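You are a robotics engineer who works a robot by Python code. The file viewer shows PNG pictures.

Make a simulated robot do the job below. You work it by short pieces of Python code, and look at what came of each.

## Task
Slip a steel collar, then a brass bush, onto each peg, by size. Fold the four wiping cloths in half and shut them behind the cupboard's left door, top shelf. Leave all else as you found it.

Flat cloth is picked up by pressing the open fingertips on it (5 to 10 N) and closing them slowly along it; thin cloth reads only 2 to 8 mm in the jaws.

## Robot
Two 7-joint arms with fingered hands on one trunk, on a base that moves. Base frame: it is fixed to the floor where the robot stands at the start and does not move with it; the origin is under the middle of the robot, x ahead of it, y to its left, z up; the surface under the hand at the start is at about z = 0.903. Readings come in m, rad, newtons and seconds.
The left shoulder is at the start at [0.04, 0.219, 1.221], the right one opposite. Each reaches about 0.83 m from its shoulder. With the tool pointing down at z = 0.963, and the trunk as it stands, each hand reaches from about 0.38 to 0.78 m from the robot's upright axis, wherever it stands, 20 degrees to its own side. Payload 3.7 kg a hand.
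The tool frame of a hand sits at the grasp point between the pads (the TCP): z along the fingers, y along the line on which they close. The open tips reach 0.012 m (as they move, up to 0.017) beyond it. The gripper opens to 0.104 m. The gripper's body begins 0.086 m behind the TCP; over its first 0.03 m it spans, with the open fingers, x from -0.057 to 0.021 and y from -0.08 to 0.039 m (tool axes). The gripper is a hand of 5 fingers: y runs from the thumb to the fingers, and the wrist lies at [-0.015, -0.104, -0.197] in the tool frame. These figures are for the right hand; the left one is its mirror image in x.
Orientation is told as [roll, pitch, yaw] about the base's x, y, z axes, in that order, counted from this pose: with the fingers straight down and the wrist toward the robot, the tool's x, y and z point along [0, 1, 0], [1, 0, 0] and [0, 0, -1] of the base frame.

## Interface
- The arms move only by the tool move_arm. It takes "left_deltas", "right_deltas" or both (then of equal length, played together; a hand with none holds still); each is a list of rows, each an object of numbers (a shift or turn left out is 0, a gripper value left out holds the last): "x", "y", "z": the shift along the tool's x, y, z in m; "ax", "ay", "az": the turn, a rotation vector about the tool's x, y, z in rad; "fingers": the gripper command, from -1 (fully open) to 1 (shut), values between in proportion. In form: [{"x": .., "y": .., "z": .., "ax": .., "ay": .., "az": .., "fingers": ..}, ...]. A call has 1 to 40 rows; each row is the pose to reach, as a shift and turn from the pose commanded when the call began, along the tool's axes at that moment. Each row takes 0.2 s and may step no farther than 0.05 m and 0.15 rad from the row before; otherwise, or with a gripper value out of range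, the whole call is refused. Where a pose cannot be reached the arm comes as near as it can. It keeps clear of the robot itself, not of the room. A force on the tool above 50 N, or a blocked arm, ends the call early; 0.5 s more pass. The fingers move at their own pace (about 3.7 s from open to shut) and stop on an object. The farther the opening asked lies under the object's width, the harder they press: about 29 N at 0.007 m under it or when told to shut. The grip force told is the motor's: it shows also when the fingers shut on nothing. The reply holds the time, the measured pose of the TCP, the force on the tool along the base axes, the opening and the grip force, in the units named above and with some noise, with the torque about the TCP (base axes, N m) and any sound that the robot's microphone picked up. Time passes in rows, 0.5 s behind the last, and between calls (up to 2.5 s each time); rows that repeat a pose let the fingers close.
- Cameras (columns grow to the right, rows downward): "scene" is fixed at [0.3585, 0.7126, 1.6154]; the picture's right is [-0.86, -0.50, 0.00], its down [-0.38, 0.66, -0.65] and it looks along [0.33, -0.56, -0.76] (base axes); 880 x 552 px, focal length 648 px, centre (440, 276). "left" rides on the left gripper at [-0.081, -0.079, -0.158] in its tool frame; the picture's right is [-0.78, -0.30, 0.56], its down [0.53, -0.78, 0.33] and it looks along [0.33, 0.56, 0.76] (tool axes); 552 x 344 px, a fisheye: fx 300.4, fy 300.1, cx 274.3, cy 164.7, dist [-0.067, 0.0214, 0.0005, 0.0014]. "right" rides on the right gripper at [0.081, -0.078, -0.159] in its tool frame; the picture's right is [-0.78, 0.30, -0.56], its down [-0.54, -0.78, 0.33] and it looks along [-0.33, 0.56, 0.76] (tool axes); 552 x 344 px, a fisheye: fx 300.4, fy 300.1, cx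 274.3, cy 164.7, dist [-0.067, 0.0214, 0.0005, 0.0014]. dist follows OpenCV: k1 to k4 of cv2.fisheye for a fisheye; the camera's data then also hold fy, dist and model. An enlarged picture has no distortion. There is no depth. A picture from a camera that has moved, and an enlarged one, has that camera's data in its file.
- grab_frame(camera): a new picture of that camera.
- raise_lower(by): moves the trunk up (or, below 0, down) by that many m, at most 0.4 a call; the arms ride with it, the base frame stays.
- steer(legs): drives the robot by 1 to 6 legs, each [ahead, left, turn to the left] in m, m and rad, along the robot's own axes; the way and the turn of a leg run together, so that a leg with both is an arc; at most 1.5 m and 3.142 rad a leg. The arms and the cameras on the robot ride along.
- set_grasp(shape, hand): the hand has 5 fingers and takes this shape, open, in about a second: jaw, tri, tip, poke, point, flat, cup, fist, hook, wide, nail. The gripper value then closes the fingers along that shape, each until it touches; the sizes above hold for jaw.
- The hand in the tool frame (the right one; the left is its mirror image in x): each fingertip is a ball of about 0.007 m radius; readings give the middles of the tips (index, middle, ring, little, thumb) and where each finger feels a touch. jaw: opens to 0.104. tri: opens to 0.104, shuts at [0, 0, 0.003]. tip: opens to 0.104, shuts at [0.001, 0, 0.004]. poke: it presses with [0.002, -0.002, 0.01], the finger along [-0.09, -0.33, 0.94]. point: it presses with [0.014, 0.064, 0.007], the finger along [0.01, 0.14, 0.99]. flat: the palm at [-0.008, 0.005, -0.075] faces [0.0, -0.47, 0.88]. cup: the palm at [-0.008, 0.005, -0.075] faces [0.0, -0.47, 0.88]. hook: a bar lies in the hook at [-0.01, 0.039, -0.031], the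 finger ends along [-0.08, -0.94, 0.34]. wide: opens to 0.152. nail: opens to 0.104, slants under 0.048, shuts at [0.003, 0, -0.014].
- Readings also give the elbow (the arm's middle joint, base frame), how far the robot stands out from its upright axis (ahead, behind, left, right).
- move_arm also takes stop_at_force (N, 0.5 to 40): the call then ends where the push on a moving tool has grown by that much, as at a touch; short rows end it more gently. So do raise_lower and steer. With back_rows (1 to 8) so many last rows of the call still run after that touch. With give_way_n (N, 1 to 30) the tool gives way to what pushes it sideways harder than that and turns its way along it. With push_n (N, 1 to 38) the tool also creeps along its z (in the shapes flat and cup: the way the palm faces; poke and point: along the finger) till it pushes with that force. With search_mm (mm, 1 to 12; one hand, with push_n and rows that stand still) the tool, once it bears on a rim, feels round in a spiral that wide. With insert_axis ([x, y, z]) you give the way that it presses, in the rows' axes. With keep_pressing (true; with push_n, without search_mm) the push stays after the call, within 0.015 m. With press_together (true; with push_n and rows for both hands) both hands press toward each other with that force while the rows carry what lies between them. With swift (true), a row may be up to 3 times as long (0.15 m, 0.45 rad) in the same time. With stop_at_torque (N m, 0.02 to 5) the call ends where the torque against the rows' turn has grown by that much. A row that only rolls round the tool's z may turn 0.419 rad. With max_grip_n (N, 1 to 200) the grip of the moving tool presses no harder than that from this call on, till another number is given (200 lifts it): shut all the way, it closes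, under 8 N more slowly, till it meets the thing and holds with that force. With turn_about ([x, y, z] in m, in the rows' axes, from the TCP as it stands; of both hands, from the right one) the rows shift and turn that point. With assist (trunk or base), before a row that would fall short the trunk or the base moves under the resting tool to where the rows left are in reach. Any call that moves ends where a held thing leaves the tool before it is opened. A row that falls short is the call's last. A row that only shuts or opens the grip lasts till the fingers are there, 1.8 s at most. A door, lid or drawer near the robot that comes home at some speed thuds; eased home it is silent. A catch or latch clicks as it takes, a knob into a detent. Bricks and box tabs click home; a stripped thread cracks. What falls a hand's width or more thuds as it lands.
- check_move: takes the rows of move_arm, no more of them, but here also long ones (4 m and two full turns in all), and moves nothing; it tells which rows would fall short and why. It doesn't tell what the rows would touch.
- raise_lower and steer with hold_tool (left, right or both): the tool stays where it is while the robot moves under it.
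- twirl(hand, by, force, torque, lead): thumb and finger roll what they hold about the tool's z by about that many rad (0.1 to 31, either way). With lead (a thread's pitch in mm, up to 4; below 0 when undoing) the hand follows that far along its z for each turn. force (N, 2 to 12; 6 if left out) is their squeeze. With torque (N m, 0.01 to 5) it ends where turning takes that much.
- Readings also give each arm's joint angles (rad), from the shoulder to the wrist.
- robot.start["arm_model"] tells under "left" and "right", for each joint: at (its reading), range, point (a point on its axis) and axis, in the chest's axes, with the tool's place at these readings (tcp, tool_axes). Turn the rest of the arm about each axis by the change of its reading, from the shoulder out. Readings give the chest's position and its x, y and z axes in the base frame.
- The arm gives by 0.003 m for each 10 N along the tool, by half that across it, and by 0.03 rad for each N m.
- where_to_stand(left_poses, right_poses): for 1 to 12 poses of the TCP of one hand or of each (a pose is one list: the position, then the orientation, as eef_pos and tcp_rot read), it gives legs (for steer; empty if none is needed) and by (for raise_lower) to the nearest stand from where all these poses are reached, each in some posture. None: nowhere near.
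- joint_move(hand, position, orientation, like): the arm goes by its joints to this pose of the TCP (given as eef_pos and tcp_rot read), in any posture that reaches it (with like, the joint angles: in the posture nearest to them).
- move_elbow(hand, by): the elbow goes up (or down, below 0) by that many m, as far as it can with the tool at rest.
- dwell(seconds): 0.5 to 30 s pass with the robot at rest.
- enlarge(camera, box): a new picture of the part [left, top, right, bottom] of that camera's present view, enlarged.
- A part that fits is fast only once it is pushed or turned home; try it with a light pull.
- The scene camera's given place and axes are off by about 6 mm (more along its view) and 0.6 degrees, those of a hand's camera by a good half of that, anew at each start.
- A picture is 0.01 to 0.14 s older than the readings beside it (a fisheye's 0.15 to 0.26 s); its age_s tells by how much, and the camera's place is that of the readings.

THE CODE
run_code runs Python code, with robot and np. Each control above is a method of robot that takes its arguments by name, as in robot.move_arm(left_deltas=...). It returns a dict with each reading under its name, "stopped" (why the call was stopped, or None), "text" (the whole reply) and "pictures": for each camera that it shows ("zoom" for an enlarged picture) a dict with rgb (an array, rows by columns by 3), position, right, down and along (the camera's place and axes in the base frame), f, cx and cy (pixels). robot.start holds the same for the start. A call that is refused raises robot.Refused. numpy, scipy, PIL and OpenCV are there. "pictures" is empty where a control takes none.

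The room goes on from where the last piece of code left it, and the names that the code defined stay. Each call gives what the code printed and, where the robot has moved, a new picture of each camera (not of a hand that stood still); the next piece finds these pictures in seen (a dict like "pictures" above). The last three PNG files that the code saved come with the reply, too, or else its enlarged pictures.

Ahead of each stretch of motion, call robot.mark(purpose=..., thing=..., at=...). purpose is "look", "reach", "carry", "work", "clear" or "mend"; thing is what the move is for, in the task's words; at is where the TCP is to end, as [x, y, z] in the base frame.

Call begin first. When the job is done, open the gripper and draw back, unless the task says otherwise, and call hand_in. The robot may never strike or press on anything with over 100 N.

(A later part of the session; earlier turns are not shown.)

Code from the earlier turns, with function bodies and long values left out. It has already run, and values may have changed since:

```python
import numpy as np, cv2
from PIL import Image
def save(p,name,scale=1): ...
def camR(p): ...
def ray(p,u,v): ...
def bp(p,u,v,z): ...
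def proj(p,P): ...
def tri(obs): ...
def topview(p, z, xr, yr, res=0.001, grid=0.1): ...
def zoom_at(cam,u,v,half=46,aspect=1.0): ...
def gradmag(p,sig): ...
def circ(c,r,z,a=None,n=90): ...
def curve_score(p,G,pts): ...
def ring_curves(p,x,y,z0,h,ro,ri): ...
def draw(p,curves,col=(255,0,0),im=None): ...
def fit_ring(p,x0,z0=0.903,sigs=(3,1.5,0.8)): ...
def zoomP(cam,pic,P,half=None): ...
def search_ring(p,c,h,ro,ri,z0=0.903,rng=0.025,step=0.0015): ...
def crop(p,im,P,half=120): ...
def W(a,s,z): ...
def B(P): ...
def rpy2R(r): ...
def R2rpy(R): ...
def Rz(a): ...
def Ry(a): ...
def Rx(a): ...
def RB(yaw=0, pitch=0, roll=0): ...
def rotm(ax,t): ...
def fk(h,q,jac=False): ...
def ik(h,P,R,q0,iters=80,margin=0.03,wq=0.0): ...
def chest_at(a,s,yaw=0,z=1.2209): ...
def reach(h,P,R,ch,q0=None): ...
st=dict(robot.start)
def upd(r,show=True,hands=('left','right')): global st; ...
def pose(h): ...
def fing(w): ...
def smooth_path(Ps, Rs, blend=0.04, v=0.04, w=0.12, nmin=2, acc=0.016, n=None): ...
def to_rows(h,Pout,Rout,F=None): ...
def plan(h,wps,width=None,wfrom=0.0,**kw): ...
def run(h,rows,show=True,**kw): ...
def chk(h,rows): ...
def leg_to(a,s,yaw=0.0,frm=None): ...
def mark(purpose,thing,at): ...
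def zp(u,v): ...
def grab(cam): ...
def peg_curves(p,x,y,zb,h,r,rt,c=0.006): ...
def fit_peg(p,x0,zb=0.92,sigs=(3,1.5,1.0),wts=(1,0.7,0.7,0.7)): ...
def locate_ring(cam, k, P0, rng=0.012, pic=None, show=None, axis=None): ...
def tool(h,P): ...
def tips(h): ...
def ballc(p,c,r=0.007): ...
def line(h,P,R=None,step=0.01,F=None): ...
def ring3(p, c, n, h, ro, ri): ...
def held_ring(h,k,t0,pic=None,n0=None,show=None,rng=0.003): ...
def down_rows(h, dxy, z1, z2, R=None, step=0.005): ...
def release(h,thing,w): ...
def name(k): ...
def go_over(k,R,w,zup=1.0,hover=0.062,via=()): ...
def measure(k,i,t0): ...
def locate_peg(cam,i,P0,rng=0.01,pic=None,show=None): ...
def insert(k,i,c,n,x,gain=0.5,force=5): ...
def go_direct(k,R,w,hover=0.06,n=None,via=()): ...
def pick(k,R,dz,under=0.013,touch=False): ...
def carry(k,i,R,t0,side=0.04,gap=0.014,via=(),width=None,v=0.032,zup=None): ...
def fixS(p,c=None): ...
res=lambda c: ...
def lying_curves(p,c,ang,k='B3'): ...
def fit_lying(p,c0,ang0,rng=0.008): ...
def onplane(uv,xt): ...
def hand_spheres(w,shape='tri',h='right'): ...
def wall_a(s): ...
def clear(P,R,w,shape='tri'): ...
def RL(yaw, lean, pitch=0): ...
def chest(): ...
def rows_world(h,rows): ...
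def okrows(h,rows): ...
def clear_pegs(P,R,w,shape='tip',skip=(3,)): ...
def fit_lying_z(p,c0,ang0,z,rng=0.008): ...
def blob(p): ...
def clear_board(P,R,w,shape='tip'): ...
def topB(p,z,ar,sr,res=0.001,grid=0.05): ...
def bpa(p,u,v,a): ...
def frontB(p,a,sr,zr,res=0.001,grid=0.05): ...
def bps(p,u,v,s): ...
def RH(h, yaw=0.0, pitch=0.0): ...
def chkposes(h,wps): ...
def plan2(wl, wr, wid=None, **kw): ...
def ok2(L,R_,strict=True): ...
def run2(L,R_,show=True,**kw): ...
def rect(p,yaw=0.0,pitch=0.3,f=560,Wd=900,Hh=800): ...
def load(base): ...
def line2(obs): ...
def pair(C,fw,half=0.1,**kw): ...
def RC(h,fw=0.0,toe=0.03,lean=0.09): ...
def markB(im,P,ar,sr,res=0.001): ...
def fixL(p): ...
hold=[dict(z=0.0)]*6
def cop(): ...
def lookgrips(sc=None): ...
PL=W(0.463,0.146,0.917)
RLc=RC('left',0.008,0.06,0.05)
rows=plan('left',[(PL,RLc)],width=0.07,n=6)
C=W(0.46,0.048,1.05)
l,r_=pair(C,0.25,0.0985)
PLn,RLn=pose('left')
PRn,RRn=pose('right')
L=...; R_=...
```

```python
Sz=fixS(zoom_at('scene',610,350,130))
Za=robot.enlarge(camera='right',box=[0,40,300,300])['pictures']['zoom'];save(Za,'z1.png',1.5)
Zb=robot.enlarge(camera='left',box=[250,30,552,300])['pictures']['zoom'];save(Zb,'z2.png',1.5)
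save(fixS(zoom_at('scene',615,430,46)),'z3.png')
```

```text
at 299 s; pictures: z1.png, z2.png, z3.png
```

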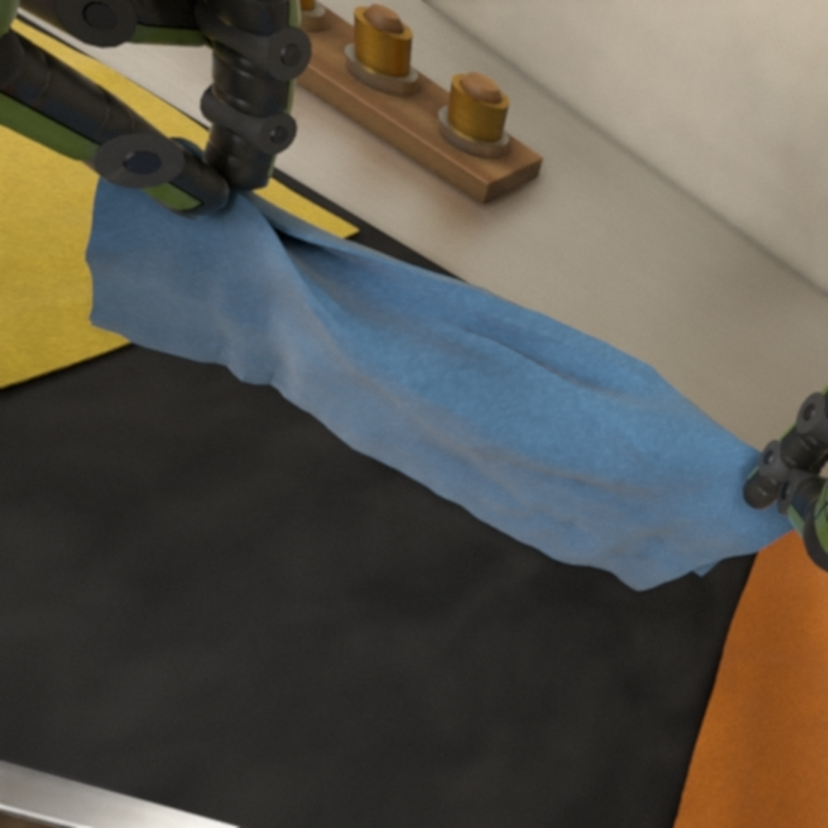

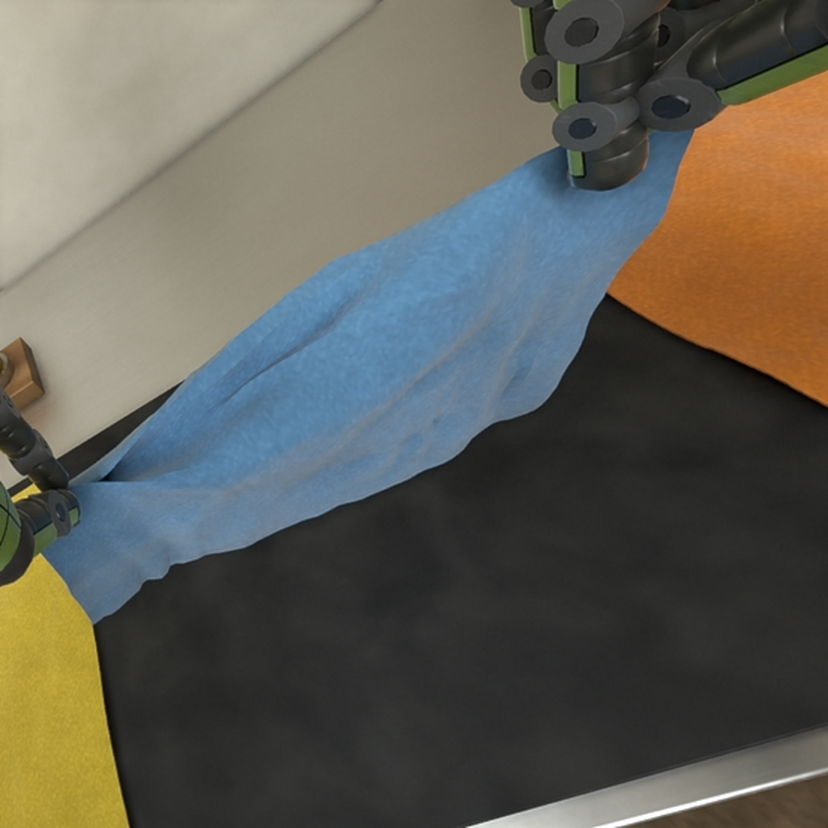

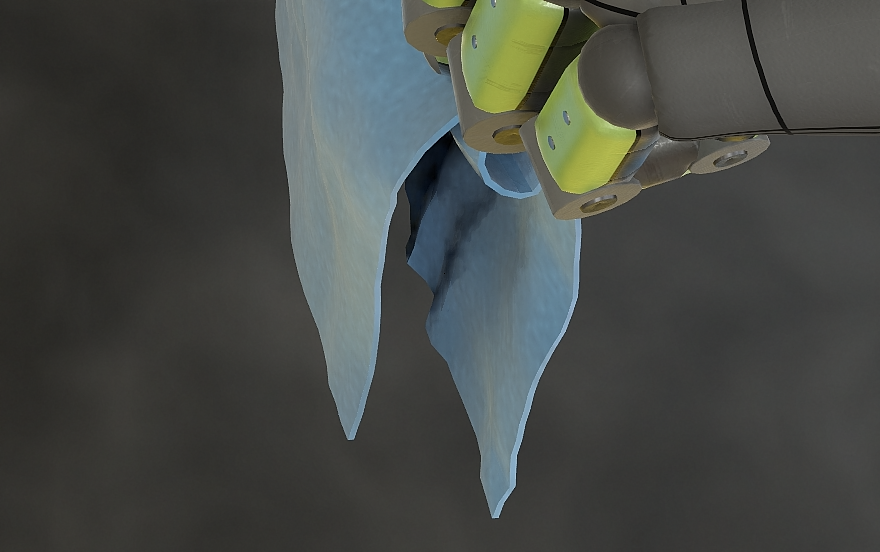

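```python
def both(wps,**kw):
    # wps: (centre, fw, half)
    ps=[pair(c_,f_,h_) for c_,f_,h_ in wps];return plan2([p[0] for p in ps],[p[1] for p in ps],**kw)
s_=0.048
mark('work','wiping cloth',W(0.445,s_-0.0985,0.922))
L,R_=both([(W(0.585,s_,1.045),0.6,0.0985),(W(0.47,s_,0.928),0.5,0.0985),(W(0.445,s_,0.924),0.5,0.0985)],v=0.02,acc=0.006,blend=0.015);print(len(L),ok2(L,R_))
r=run2(L,R_)
save(fixS(zoom_at('scene',590,380,115)),'z1.png')
```

```text
20 every row is in reach
t 301.3 stopped: stopped in row 9 (left hand): the held thing left the tool; the commanded pose is now the measured one | base [-0.1092  0.2144  0.018 ] chest z 1.2229
  left B [0.5753 0.1461 1.0431] rpy [-0.079 -0.58  -0.02 ] F [0.0, -0.1, 0.0] w 0.0016 gf 29.1 elb [0.216 0.42  1.092]
  right B [ 0.5772 -0.0508  1.0437] rpy [ 0.073 -0.581  0.046] F [-0.2, -0.3, -0.5] w 0.0 gf 0.2 elb [ 0.127 -0.131  1.009]
  > left joints allow a turn about the tool's z of: [1.047, -1.047]
  > right joints allow a turn about the tool's z of: [2.793, -1.92]
  > stops so far: 2
  > stopped in row 9 (left hand): the held thing left the tool; the commanded pose is now the measured one
at 301 s; pictures: scene, right, left, z1.png
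```

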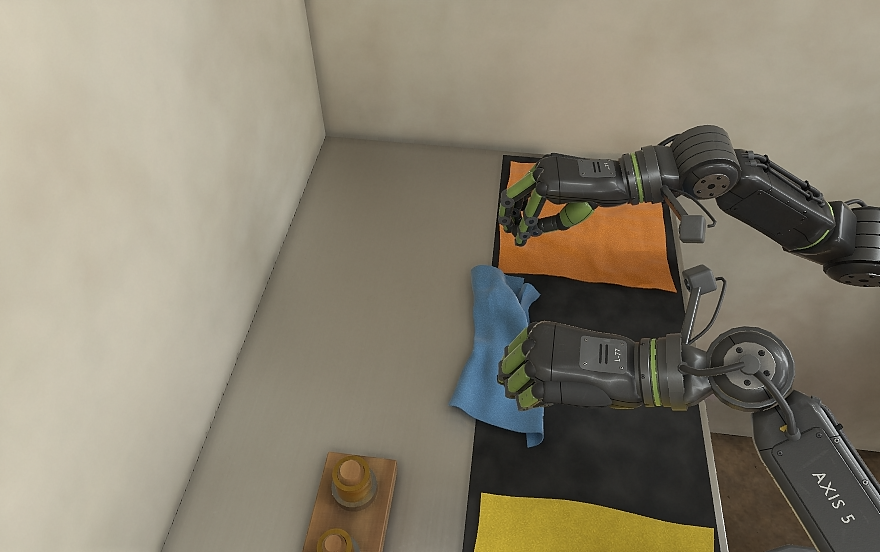

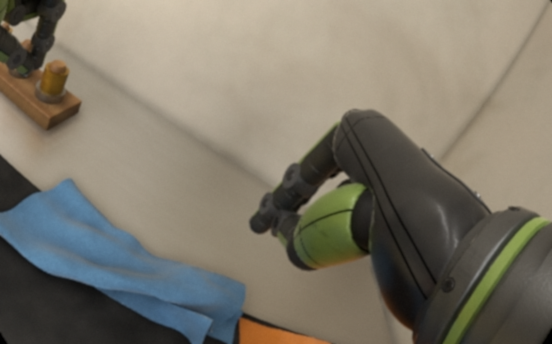

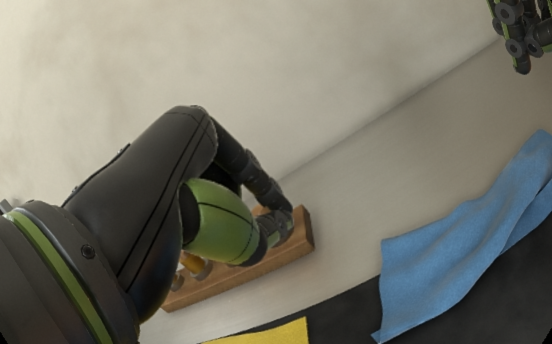

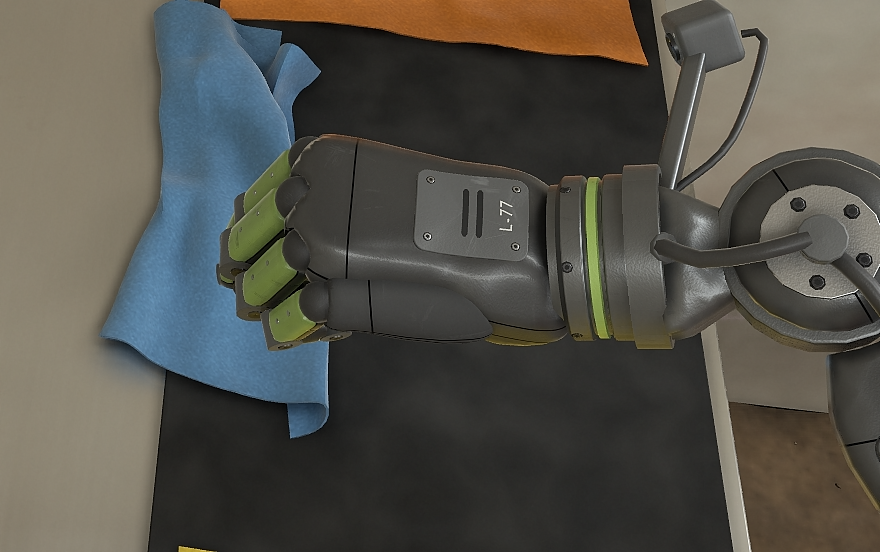

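```python
Za=robot.enlarge(camera='right',box=[0,160,260,344])['pictures']['zoom']
Zb=fixL(robot.enlarge(camera='left',box=[350,110,552,344])['pictures']['zoom'])
Sz=fixS(zoom_at('scene',500,355,100));save(Sz,'z1.png',1.3)
ar,sr=(0.42,0.70),(-0.16,0.2)
Image.fromarray(np.hstack([topB(p,0.908,ar,sr,0.0007) for p in (Zb,Za,Sz)])).save('z2.png')
Image.fromarray(np.hstack([Za['rgb'],Zb['rgb']])).save('z3.png')
```

```text
at 301 s; pictures: z1.png, z2.png, z3.png
```

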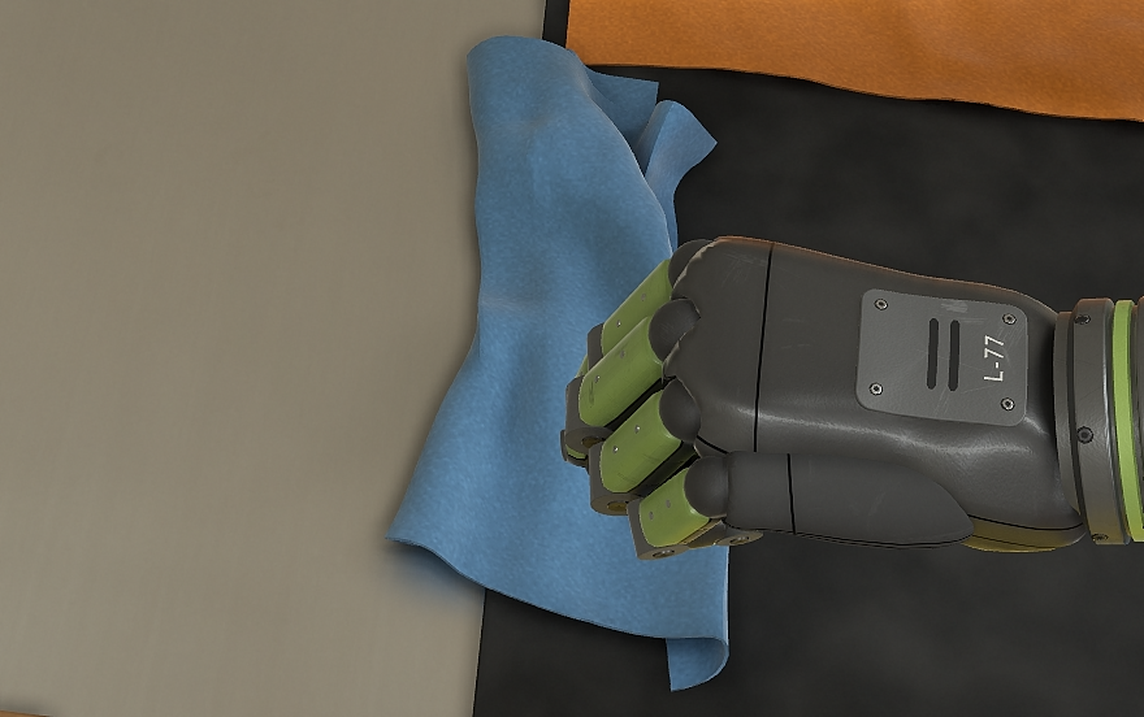

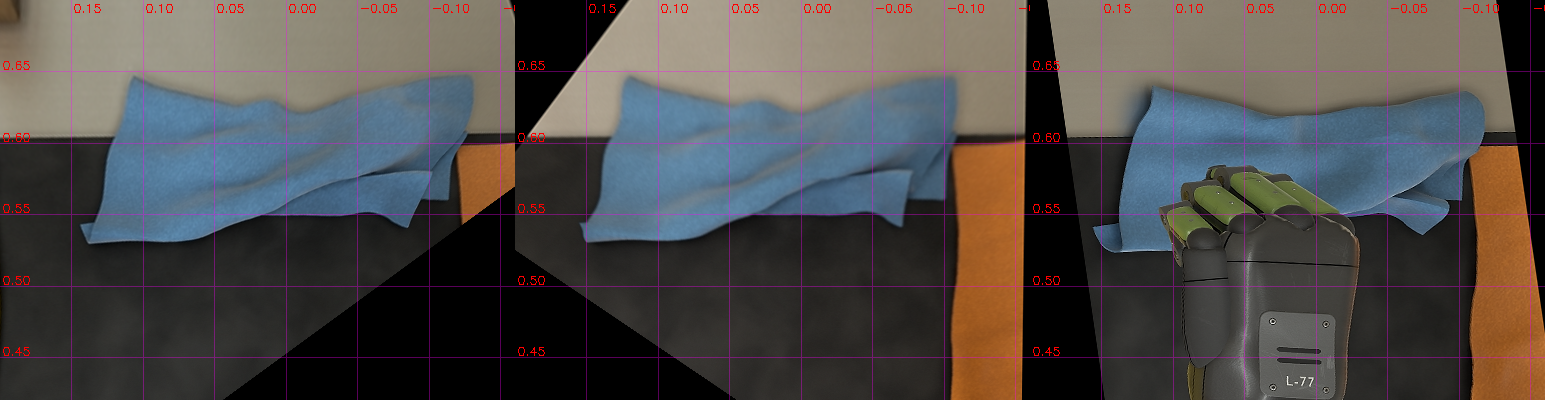

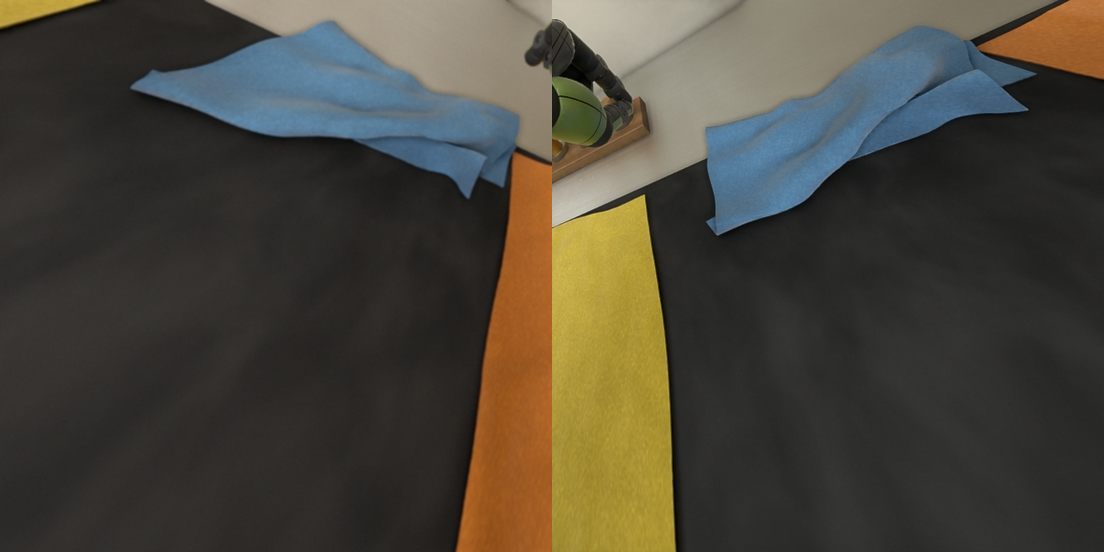

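```python
k=1.3
for n_,us,ua,ub in (('A corner',(716,143),(469,197),(476,111)),('A ridge',(668,101),(487,156),(423,69)),('bottom corner',(658,82),(503,187),(484,73)),('L corner',(672,690),(131,88),(154,222)),('L roll',(726,645),(152,71),(166,235)),('fold L',(387,538),(330,20),(154,127))):
    X,e=tri([(Sz,us[0]/k,us[1]/k),(Za,*ua),(Zb,*ub)]);print(n_,B(X),np.round(e,4))
save(fixS(zoom_at('scene',520,295,46)),'z1.png');save(robot.enlarge(camera='right',box=[150,270,250,344])['pictures']['zoom'],'z2.png');save(robot.enlarge(camera='left',box=[360,230,470,344])['pictures']['zoom'],'z3.png')
```

```text
A corner [ 0.5358 -0.0698  0.9184] [0.0035 0.003  0.0061]
A ridge [ 0.5565 -0.0676  0.9423] [0.0034 0.0027 0.0059]
bottom corner [ 0.5586 -0.1027  0.9116] [0.0034 0.0034 0.0066]
L corner [0.54   0.1507 0.9012] [0.0018 0.0066 0.0074]
L roll [0.5278 0.1405 0.9213] [0.0043 0.0076 0.0073]
fold L [0.6394 0.1136 0.9138] [0.0035 0.0055 0.0083]
at 301 s; pictures: z1.png, z2.png, z3.png
```

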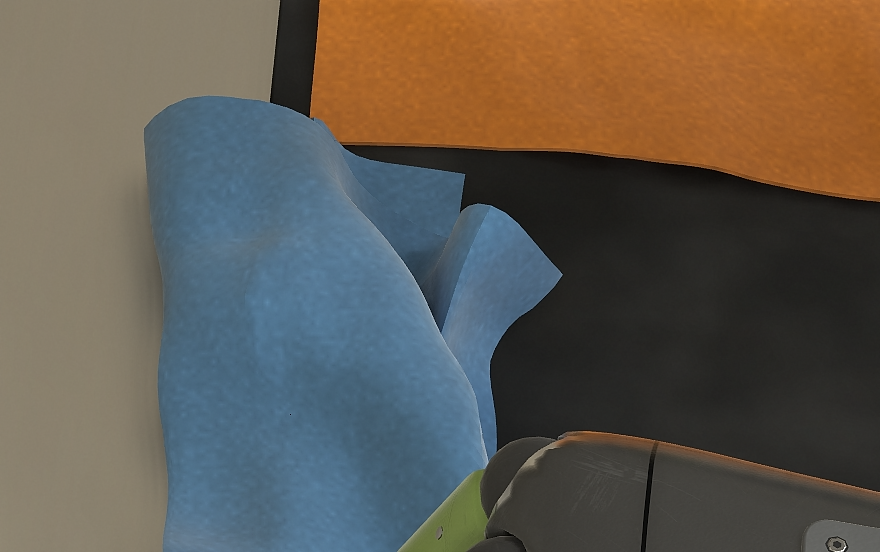

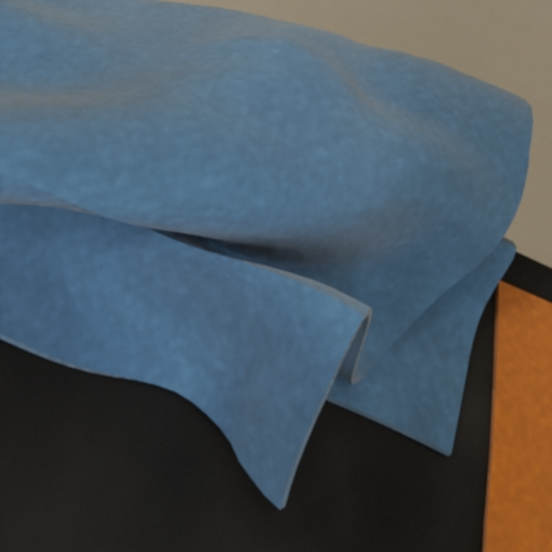

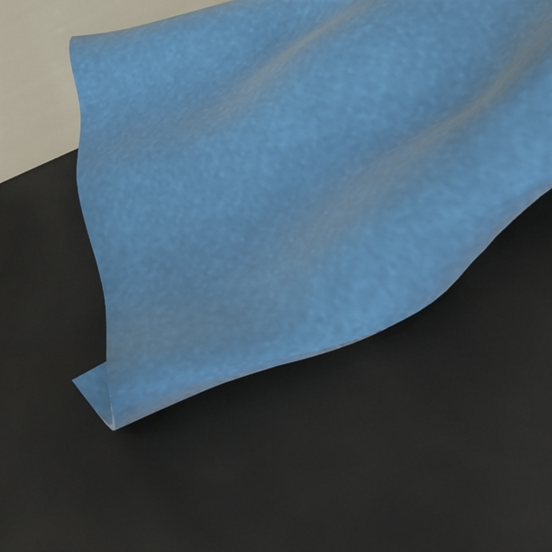

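```python
PR=W(0.551,-0.054,0.935);PL=W(0.540,0.122,0.935)
mark('mend','wiping cloth',PR)
r=upd(robot.set_grasp(shape='tip',hand='right'),show=False)
RRc=RC('right',0.10,0.10,0.13);RLc=RC('left',0.10,0.2,0.13)
L,R_=plan2([(PL+[0,0,0.035],RLc),(PL,RLc)],[(PR+[0,0,0.035],RRc),(PR,RRc)],wid=0.048,v=0.02,acc=0.008,blend=0.015,n=12);print(ok2(L,R_))
r=run2(L,R_)
Sz=fixS(zoom_at('scene',520,355,100));save(Sz,'z1.png');lookgrips()
```

```text
every row is in reach
t 305.9 stopped: None | base [-0.1092  0.2144  0.018 ] chest z 1.2228
  left B [0.5397 0.1217 0.9352] rpy [-0.106 -0.1   -0.196] F [0.0, -0.2, -0.2] w 0.0472 gf 0.1 elb [0.233 0.407 1.143]
  right B [ 0.5514 -0.0531  0.9351] rpy [ 0.12  -0.098  0.113] F [0.3, -0.1, -0.3] w 0.0468 gf 0.0 elb [ 0.151 -0.129  1.031]
  > left joints allow a turn about the tool's z of: [0.873, -0.698]
  > right joints allow a turn about the tool's z of: [1.745, -1.047]
  > stops so far: 2
at 306 s; pictures: scene, right, left, z1.png, z2.png
```

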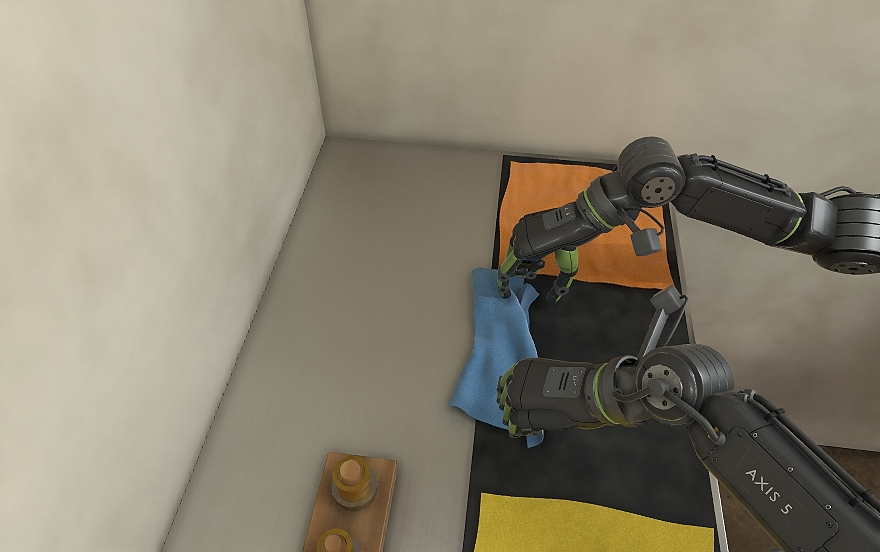

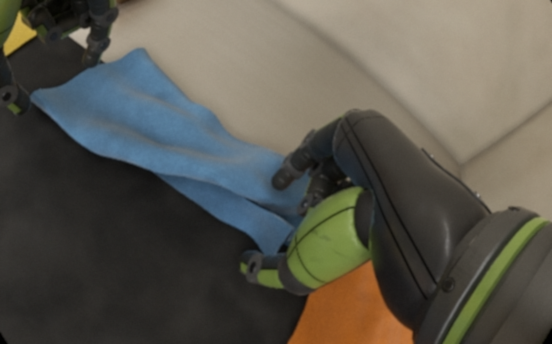

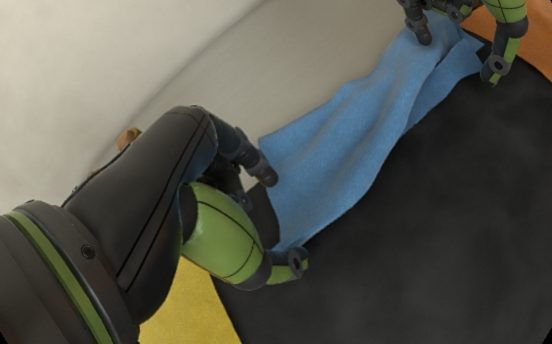

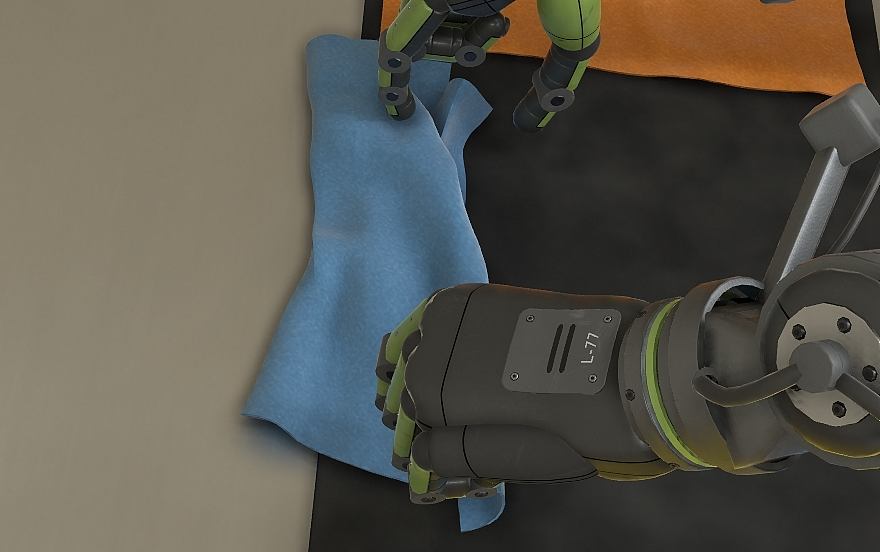

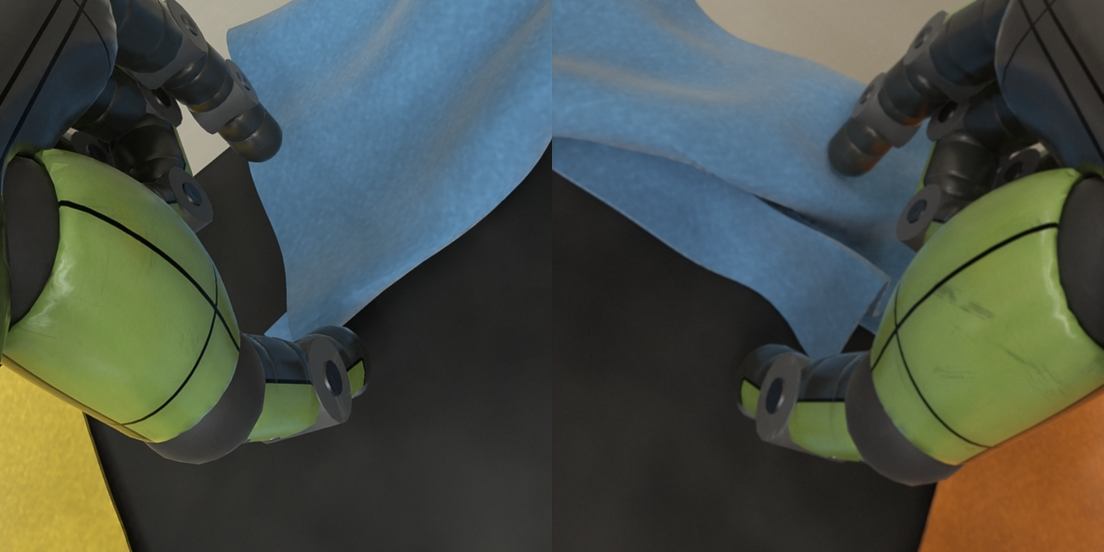

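```python
PR=W(0.541,-0.057,0.922);PL=W(0.540,0.120,0.922)
L=to_rows('left',[PL+[0,0,0.013],PL+[0,0,0.007],PL],[RLc]*3);R_=to_rows('right',[PR+[0,0,0.015],PR+[0,0,0.008],PR],[RRc]*3)
r=run2(L,R_,show=False)
r=run2(hold[:5],hold[:5],push_n=4);cop()
Sz=fixS(zoom_at('scene',520,355,100));save(Sz,'z1.png');lookgrips()
```

```text
t 308.2 stopped: None | base [-0.1093  0.2145  0.018 ] chest z 1.223
  left B [0.5401 0.1183 0.9152] rpy [-0.113 -0.094 -0.187] F [-0.6, -0.2, 2.7] w 0.0476 gf 0.1 elb [0.229 0.396 1.133]
  right B [ 0.5416 -0.057   0.9179] rpy [ 0.12  -0.096  0.111] F [0.1, 0.0, 3.4] w 0.0468 gf 0.1 elb [ 0.14  -0.132  1.021]
  > left_touch: [-, -, -, -, [0.006, -0.0339, 0.0112]]
  > right_touch: [-, -, -, -, [-0.0056, -0.0353, 0.0108]]
  > left joints allow a turn about the tool's z of: [0.524, -0.698]
  > right joints allow a turn about the tool's z of: [1.92, -1.047]
  > stops so far: 2
left Fz 2.7 centre of push: a -0.018 s 0.024
right Fz 3.4 centre of push: a -0.038 s 0.000
at 308 s; pictures: scene, right, left, z1.png, z2.png
```

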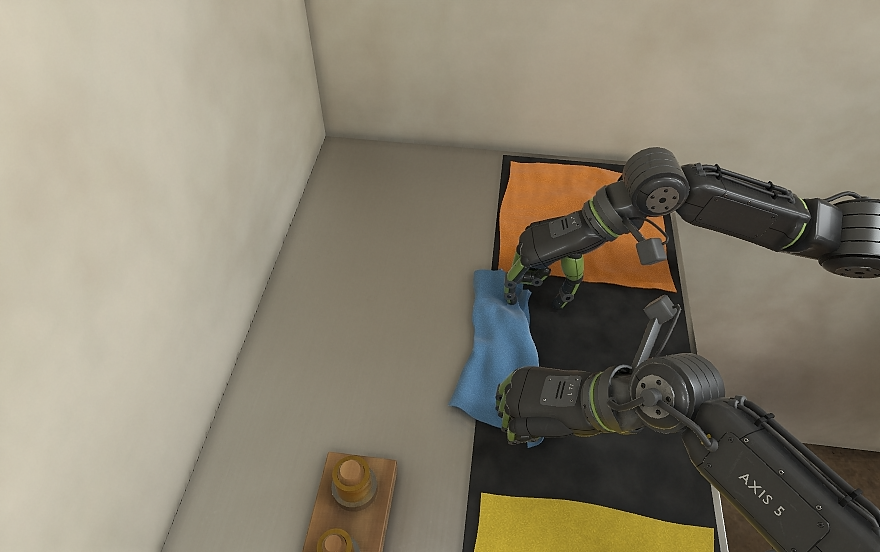

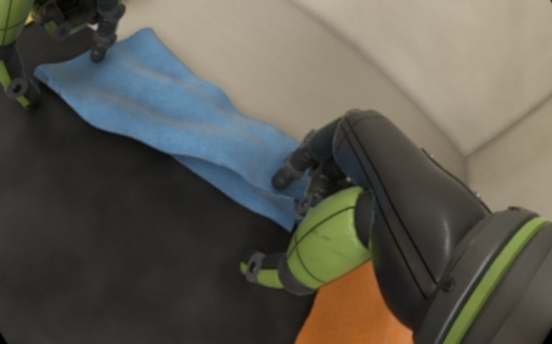

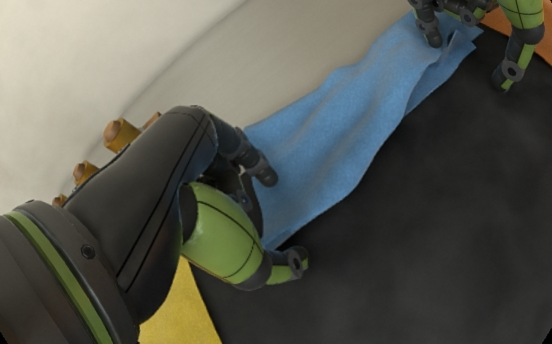

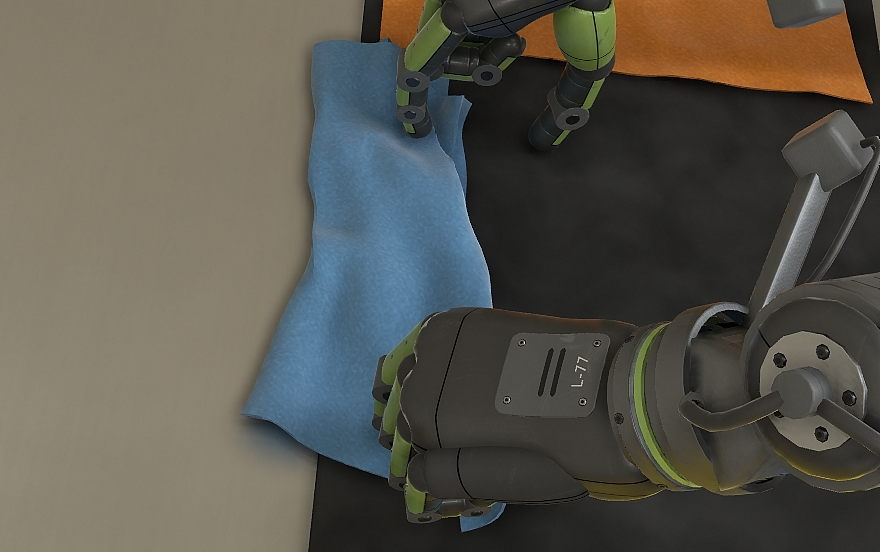

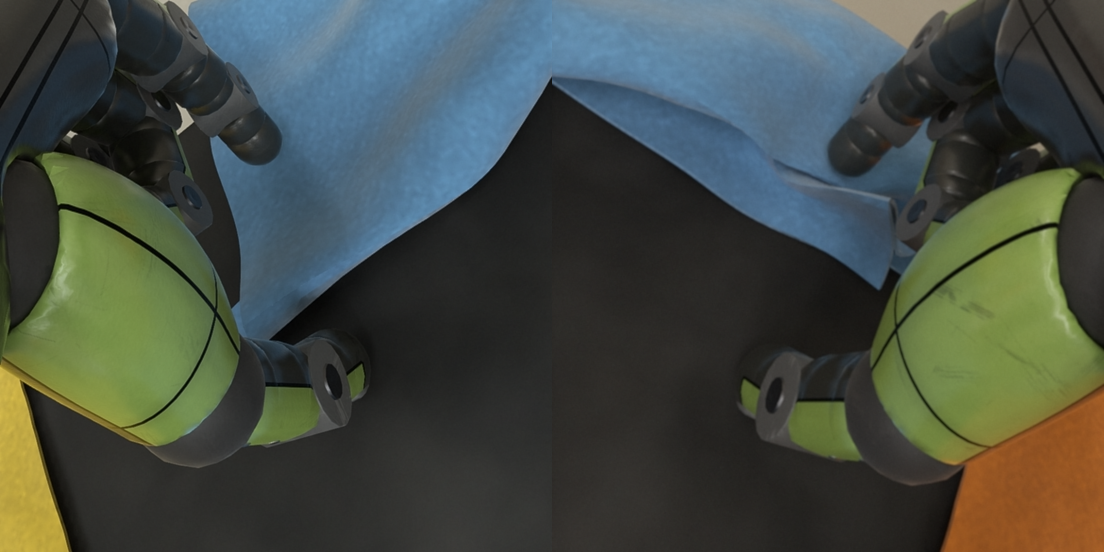

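```python
import inspect
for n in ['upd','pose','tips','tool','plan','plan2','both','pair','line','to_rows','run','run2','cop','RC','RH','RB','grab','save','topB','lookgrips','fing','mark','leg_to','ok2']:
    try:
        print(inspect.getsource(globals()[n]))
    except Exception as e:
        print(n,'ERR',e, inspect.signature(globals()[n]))
ps=grab('scene'); pl=grab('left'); pr=grab('right')
save(ps,'s',1.5); save(pl,'l',2); save(pr,'r',2)
```

```text
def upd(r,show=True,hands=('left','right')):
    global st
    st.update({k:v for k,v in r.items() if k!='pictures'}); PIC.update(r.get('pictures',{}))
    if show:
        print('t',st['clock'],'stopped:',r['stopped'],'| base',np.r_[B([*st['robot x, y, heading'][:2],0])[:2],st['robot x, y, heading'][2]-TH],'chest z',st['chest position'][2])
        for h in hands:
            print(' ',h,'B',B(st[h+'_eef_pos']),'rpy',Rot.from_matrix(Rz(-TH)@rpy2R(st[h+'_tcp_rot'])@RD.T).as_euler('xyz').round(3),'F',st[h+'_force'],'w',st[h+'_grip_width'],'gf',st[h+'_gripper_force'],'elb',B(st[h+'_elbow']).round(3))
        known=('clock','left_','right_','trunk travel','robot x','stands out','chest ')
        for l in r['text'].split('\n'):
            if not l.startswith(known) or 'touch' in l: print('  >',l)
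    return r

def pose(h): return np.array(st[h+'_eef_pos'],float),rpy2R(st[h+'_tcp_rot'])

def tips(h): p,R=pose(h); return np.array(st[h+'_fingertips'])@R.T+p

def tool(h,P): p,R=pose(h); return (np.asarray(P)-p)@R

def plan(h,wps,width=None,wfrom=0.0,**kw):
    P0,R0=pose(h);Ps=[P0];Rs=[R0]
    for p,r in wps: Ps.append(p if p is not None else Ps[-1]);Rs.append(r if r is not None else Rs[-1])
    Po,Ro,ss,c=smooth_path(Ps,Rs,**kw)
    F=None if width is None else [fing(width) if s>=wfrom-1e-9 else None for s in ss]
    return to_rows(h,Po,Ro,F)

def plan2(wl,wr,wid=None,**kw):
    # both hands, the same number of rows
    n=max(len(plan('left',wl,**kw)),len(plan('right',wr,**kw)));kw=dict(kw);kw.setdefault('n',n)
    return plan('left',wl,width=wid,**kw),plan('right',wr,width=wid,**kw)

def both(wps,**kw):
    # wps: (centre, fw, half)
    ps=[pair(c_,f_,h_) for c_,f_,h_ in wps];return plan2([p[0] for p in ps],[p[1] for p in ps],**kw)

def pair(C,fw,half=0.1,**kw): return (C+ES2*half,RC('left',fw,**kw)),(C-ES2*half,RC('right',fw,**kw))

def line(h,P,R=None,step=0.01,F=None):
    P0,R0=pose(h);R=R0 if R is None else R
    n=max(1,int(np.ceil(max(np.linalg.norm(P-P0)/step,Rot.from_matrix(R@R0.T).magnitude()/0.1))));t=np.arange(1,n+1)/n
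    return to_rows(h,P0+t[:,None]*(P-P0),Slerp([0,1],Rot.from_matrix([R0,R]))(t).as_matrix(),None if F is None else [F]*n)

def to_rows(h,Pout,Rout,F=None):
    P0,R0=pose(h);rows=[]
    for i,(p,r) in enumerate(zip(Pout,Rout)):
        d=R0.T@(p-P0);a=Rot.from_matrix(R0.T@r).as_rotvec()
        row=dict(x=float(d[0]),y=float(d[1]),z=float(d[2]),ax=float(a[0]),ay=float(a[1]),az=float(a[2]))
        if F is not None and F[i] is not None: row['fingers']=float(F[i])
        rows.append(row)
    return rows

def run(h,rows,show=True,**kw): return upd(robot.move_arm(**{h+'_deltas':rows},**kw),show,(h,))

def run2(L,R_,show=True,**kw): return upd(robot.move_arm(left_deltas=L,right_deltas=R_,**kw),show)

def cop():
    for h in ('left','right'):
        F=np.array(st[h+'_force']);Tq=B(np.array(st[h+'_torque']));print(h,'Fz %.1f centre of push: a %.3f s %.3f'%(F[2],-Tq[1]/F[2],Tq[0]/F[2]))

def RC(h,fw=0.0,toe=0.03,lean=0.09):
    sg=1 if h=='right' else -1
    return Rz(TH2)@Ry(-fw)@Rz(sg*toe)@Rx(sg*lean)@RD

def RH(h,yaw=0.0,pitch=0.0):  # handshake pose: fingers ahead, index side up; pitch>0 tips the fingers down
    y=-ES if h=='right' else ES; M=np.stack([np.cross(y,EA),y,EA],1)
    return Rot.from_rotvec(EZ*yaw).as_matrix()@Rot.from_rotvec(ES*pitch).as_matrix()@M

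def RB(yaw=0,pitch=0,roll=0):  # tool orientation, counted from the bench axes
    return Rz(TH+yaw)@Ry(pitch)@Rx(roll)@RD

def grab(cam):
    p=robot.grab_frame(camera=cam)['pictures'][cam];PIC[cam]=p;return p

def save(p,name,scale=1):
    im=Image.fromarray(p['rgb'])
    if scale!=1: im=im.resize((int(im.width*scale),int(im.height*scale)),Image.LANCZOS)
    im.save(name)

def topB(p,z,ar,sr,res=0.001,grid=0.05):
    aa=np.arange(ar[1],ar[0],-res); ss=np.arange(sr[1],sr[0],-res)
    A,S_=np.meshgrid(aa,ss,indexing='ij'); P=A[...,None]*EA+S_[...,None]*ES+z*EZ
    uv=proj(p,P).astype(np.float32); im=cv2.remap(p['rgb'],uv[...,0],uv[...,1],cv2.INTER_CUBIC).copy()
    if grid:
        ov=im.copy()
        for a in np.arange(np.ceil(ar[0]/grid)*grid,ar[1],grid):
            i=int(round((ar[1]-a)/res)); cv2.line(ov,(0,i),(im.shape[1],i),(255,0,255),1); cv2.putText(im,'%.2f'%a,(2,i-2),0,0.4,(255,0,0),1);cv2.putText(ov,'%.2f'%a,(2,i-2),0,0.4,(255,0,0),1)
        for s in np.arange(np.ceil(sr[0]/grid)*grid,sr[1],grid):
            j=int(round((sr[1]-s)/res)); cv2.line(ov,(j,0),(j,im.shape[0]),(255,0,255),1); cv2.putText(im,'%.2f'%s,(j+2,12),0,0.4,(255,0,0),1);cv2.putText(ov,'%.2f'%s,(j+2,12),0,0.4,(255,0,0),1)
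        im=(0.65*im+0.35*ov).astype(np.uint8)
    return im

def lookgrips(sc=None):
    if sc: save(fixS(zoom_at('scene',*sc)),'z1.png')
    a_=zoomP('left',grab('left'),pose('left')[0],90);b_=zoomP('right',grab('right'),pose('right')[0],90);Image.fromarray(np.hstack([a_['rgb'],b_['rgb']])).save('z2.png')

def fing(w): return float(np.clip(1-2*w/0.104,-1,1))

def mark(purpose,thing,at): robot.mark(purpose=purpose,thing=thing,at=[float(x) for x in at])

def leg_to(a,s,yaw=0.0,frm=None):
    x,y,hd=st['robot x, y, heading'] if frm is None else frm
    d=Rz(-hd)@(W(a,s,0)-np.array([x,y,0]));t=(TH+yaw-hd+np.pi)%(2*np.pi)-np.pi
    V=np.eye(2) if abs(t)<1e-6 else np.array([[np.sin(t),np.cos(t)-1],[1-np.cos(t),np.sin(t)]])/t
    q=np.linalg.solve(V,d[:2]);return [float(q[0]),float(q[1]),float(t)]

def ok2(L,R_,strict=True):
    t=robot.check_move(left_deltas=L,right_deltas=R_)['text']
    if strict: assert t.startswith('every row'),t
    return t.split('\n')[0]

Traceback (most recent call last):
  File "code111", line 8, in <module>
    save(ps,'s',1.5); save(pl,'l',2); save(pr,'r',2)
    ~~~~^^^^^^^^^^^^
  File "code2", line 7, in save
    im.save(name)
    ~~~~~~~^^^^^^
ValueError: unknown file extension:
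at 308 s; pictures: none, as the robot has not moved
```

```python
save(ps,'s.png',1.5); save(pl,'l.png',2); save(pr,'r.png',2)
print(robot.dwell.__doc__)
for h in ('left','right'): print(h,B(pose(h)[0]),np.array([B(t) for t in tips(h)]).round(3))
```

```text
None
left [0.5401 0.1183 0.9152] [[0.57  0.112 0.915]
 [0.536 0.132 0.961]
 [0.534 0.15  0.967]
 [0.536 0.164 0.972]
 [0.509 0.125 0.909]]
right [ 0.5416 -0.057   0.9179] [[ 0.572 -0.053  0.917]
 [ 0.536 -0.072  0.962]
 [ 0.533 -0.09   0.969]
 [ 0.533 -0.102  0.974]
 [ 0.51  -0.06   0.912]]
at 308 s; pictures: s.png, l.png, r.png
```

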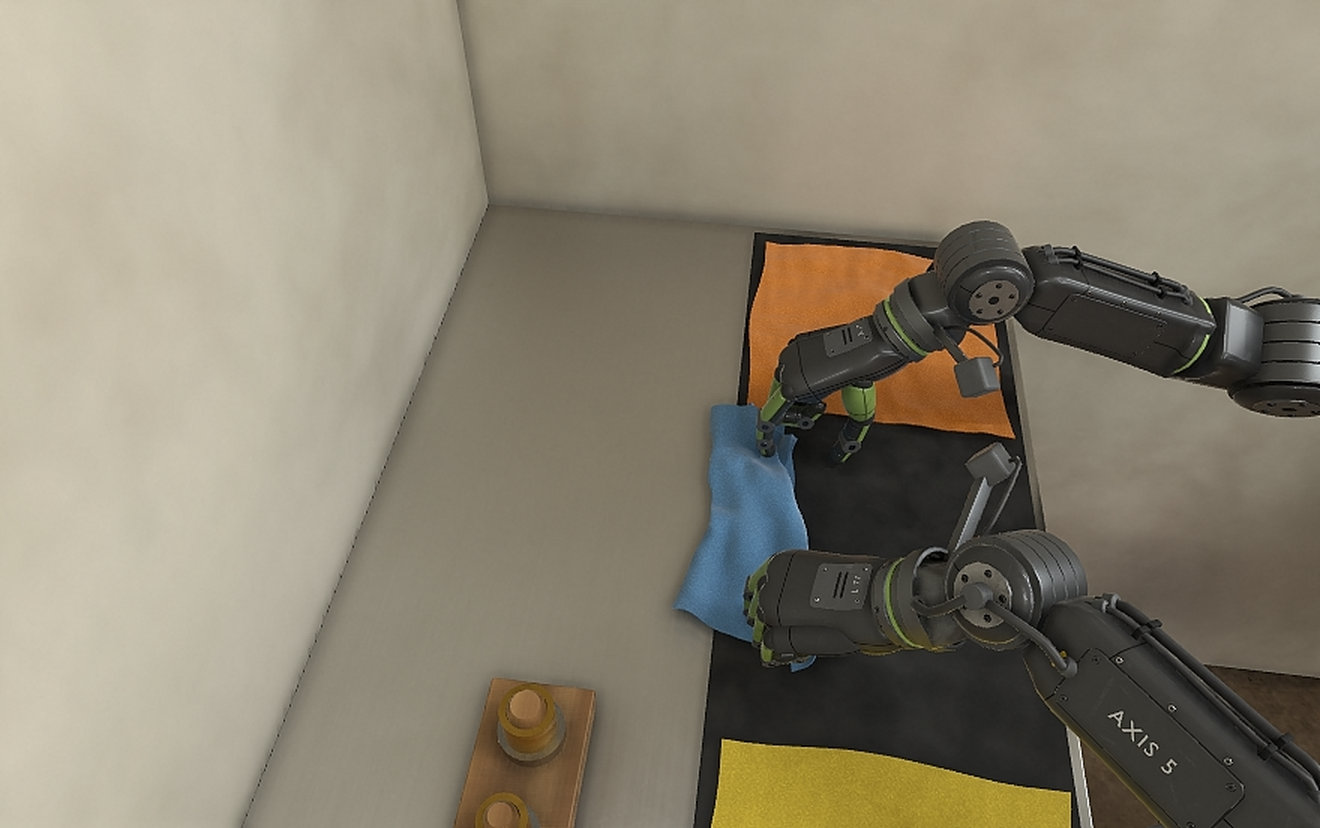

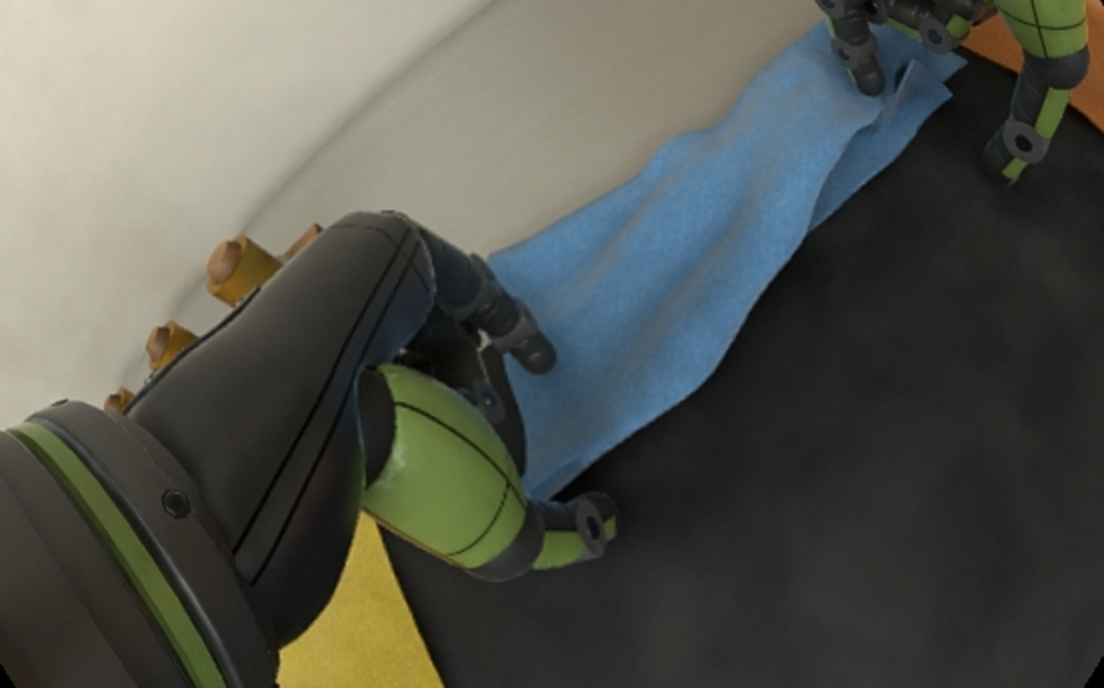

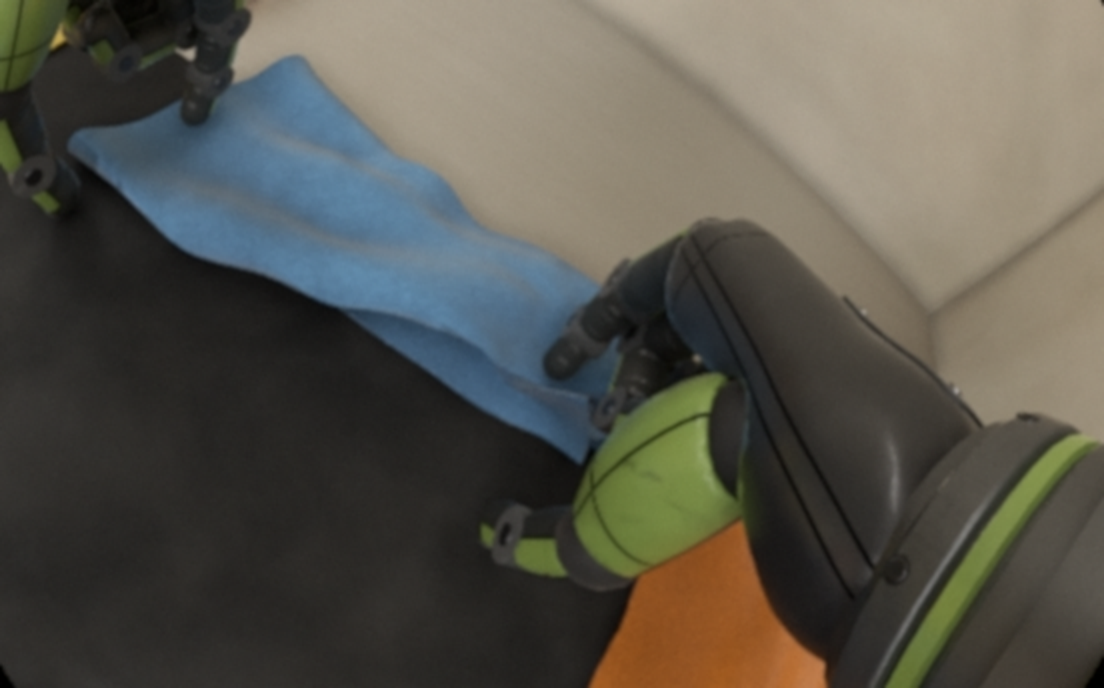

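```python
save(fixS(zoom_at('scene',500,355,110)),'z1.png')
a_=zoomP('left',pl,W(0.57,-0.06,0.91),60);b_=zoomP('right',pr,W(0.56,0.12,0.91),60)
save(a_,'z2.png');save(b_,'z3.png')
```

```text
at 308 s; pictures: z1.png, z2.png, z3.png
```

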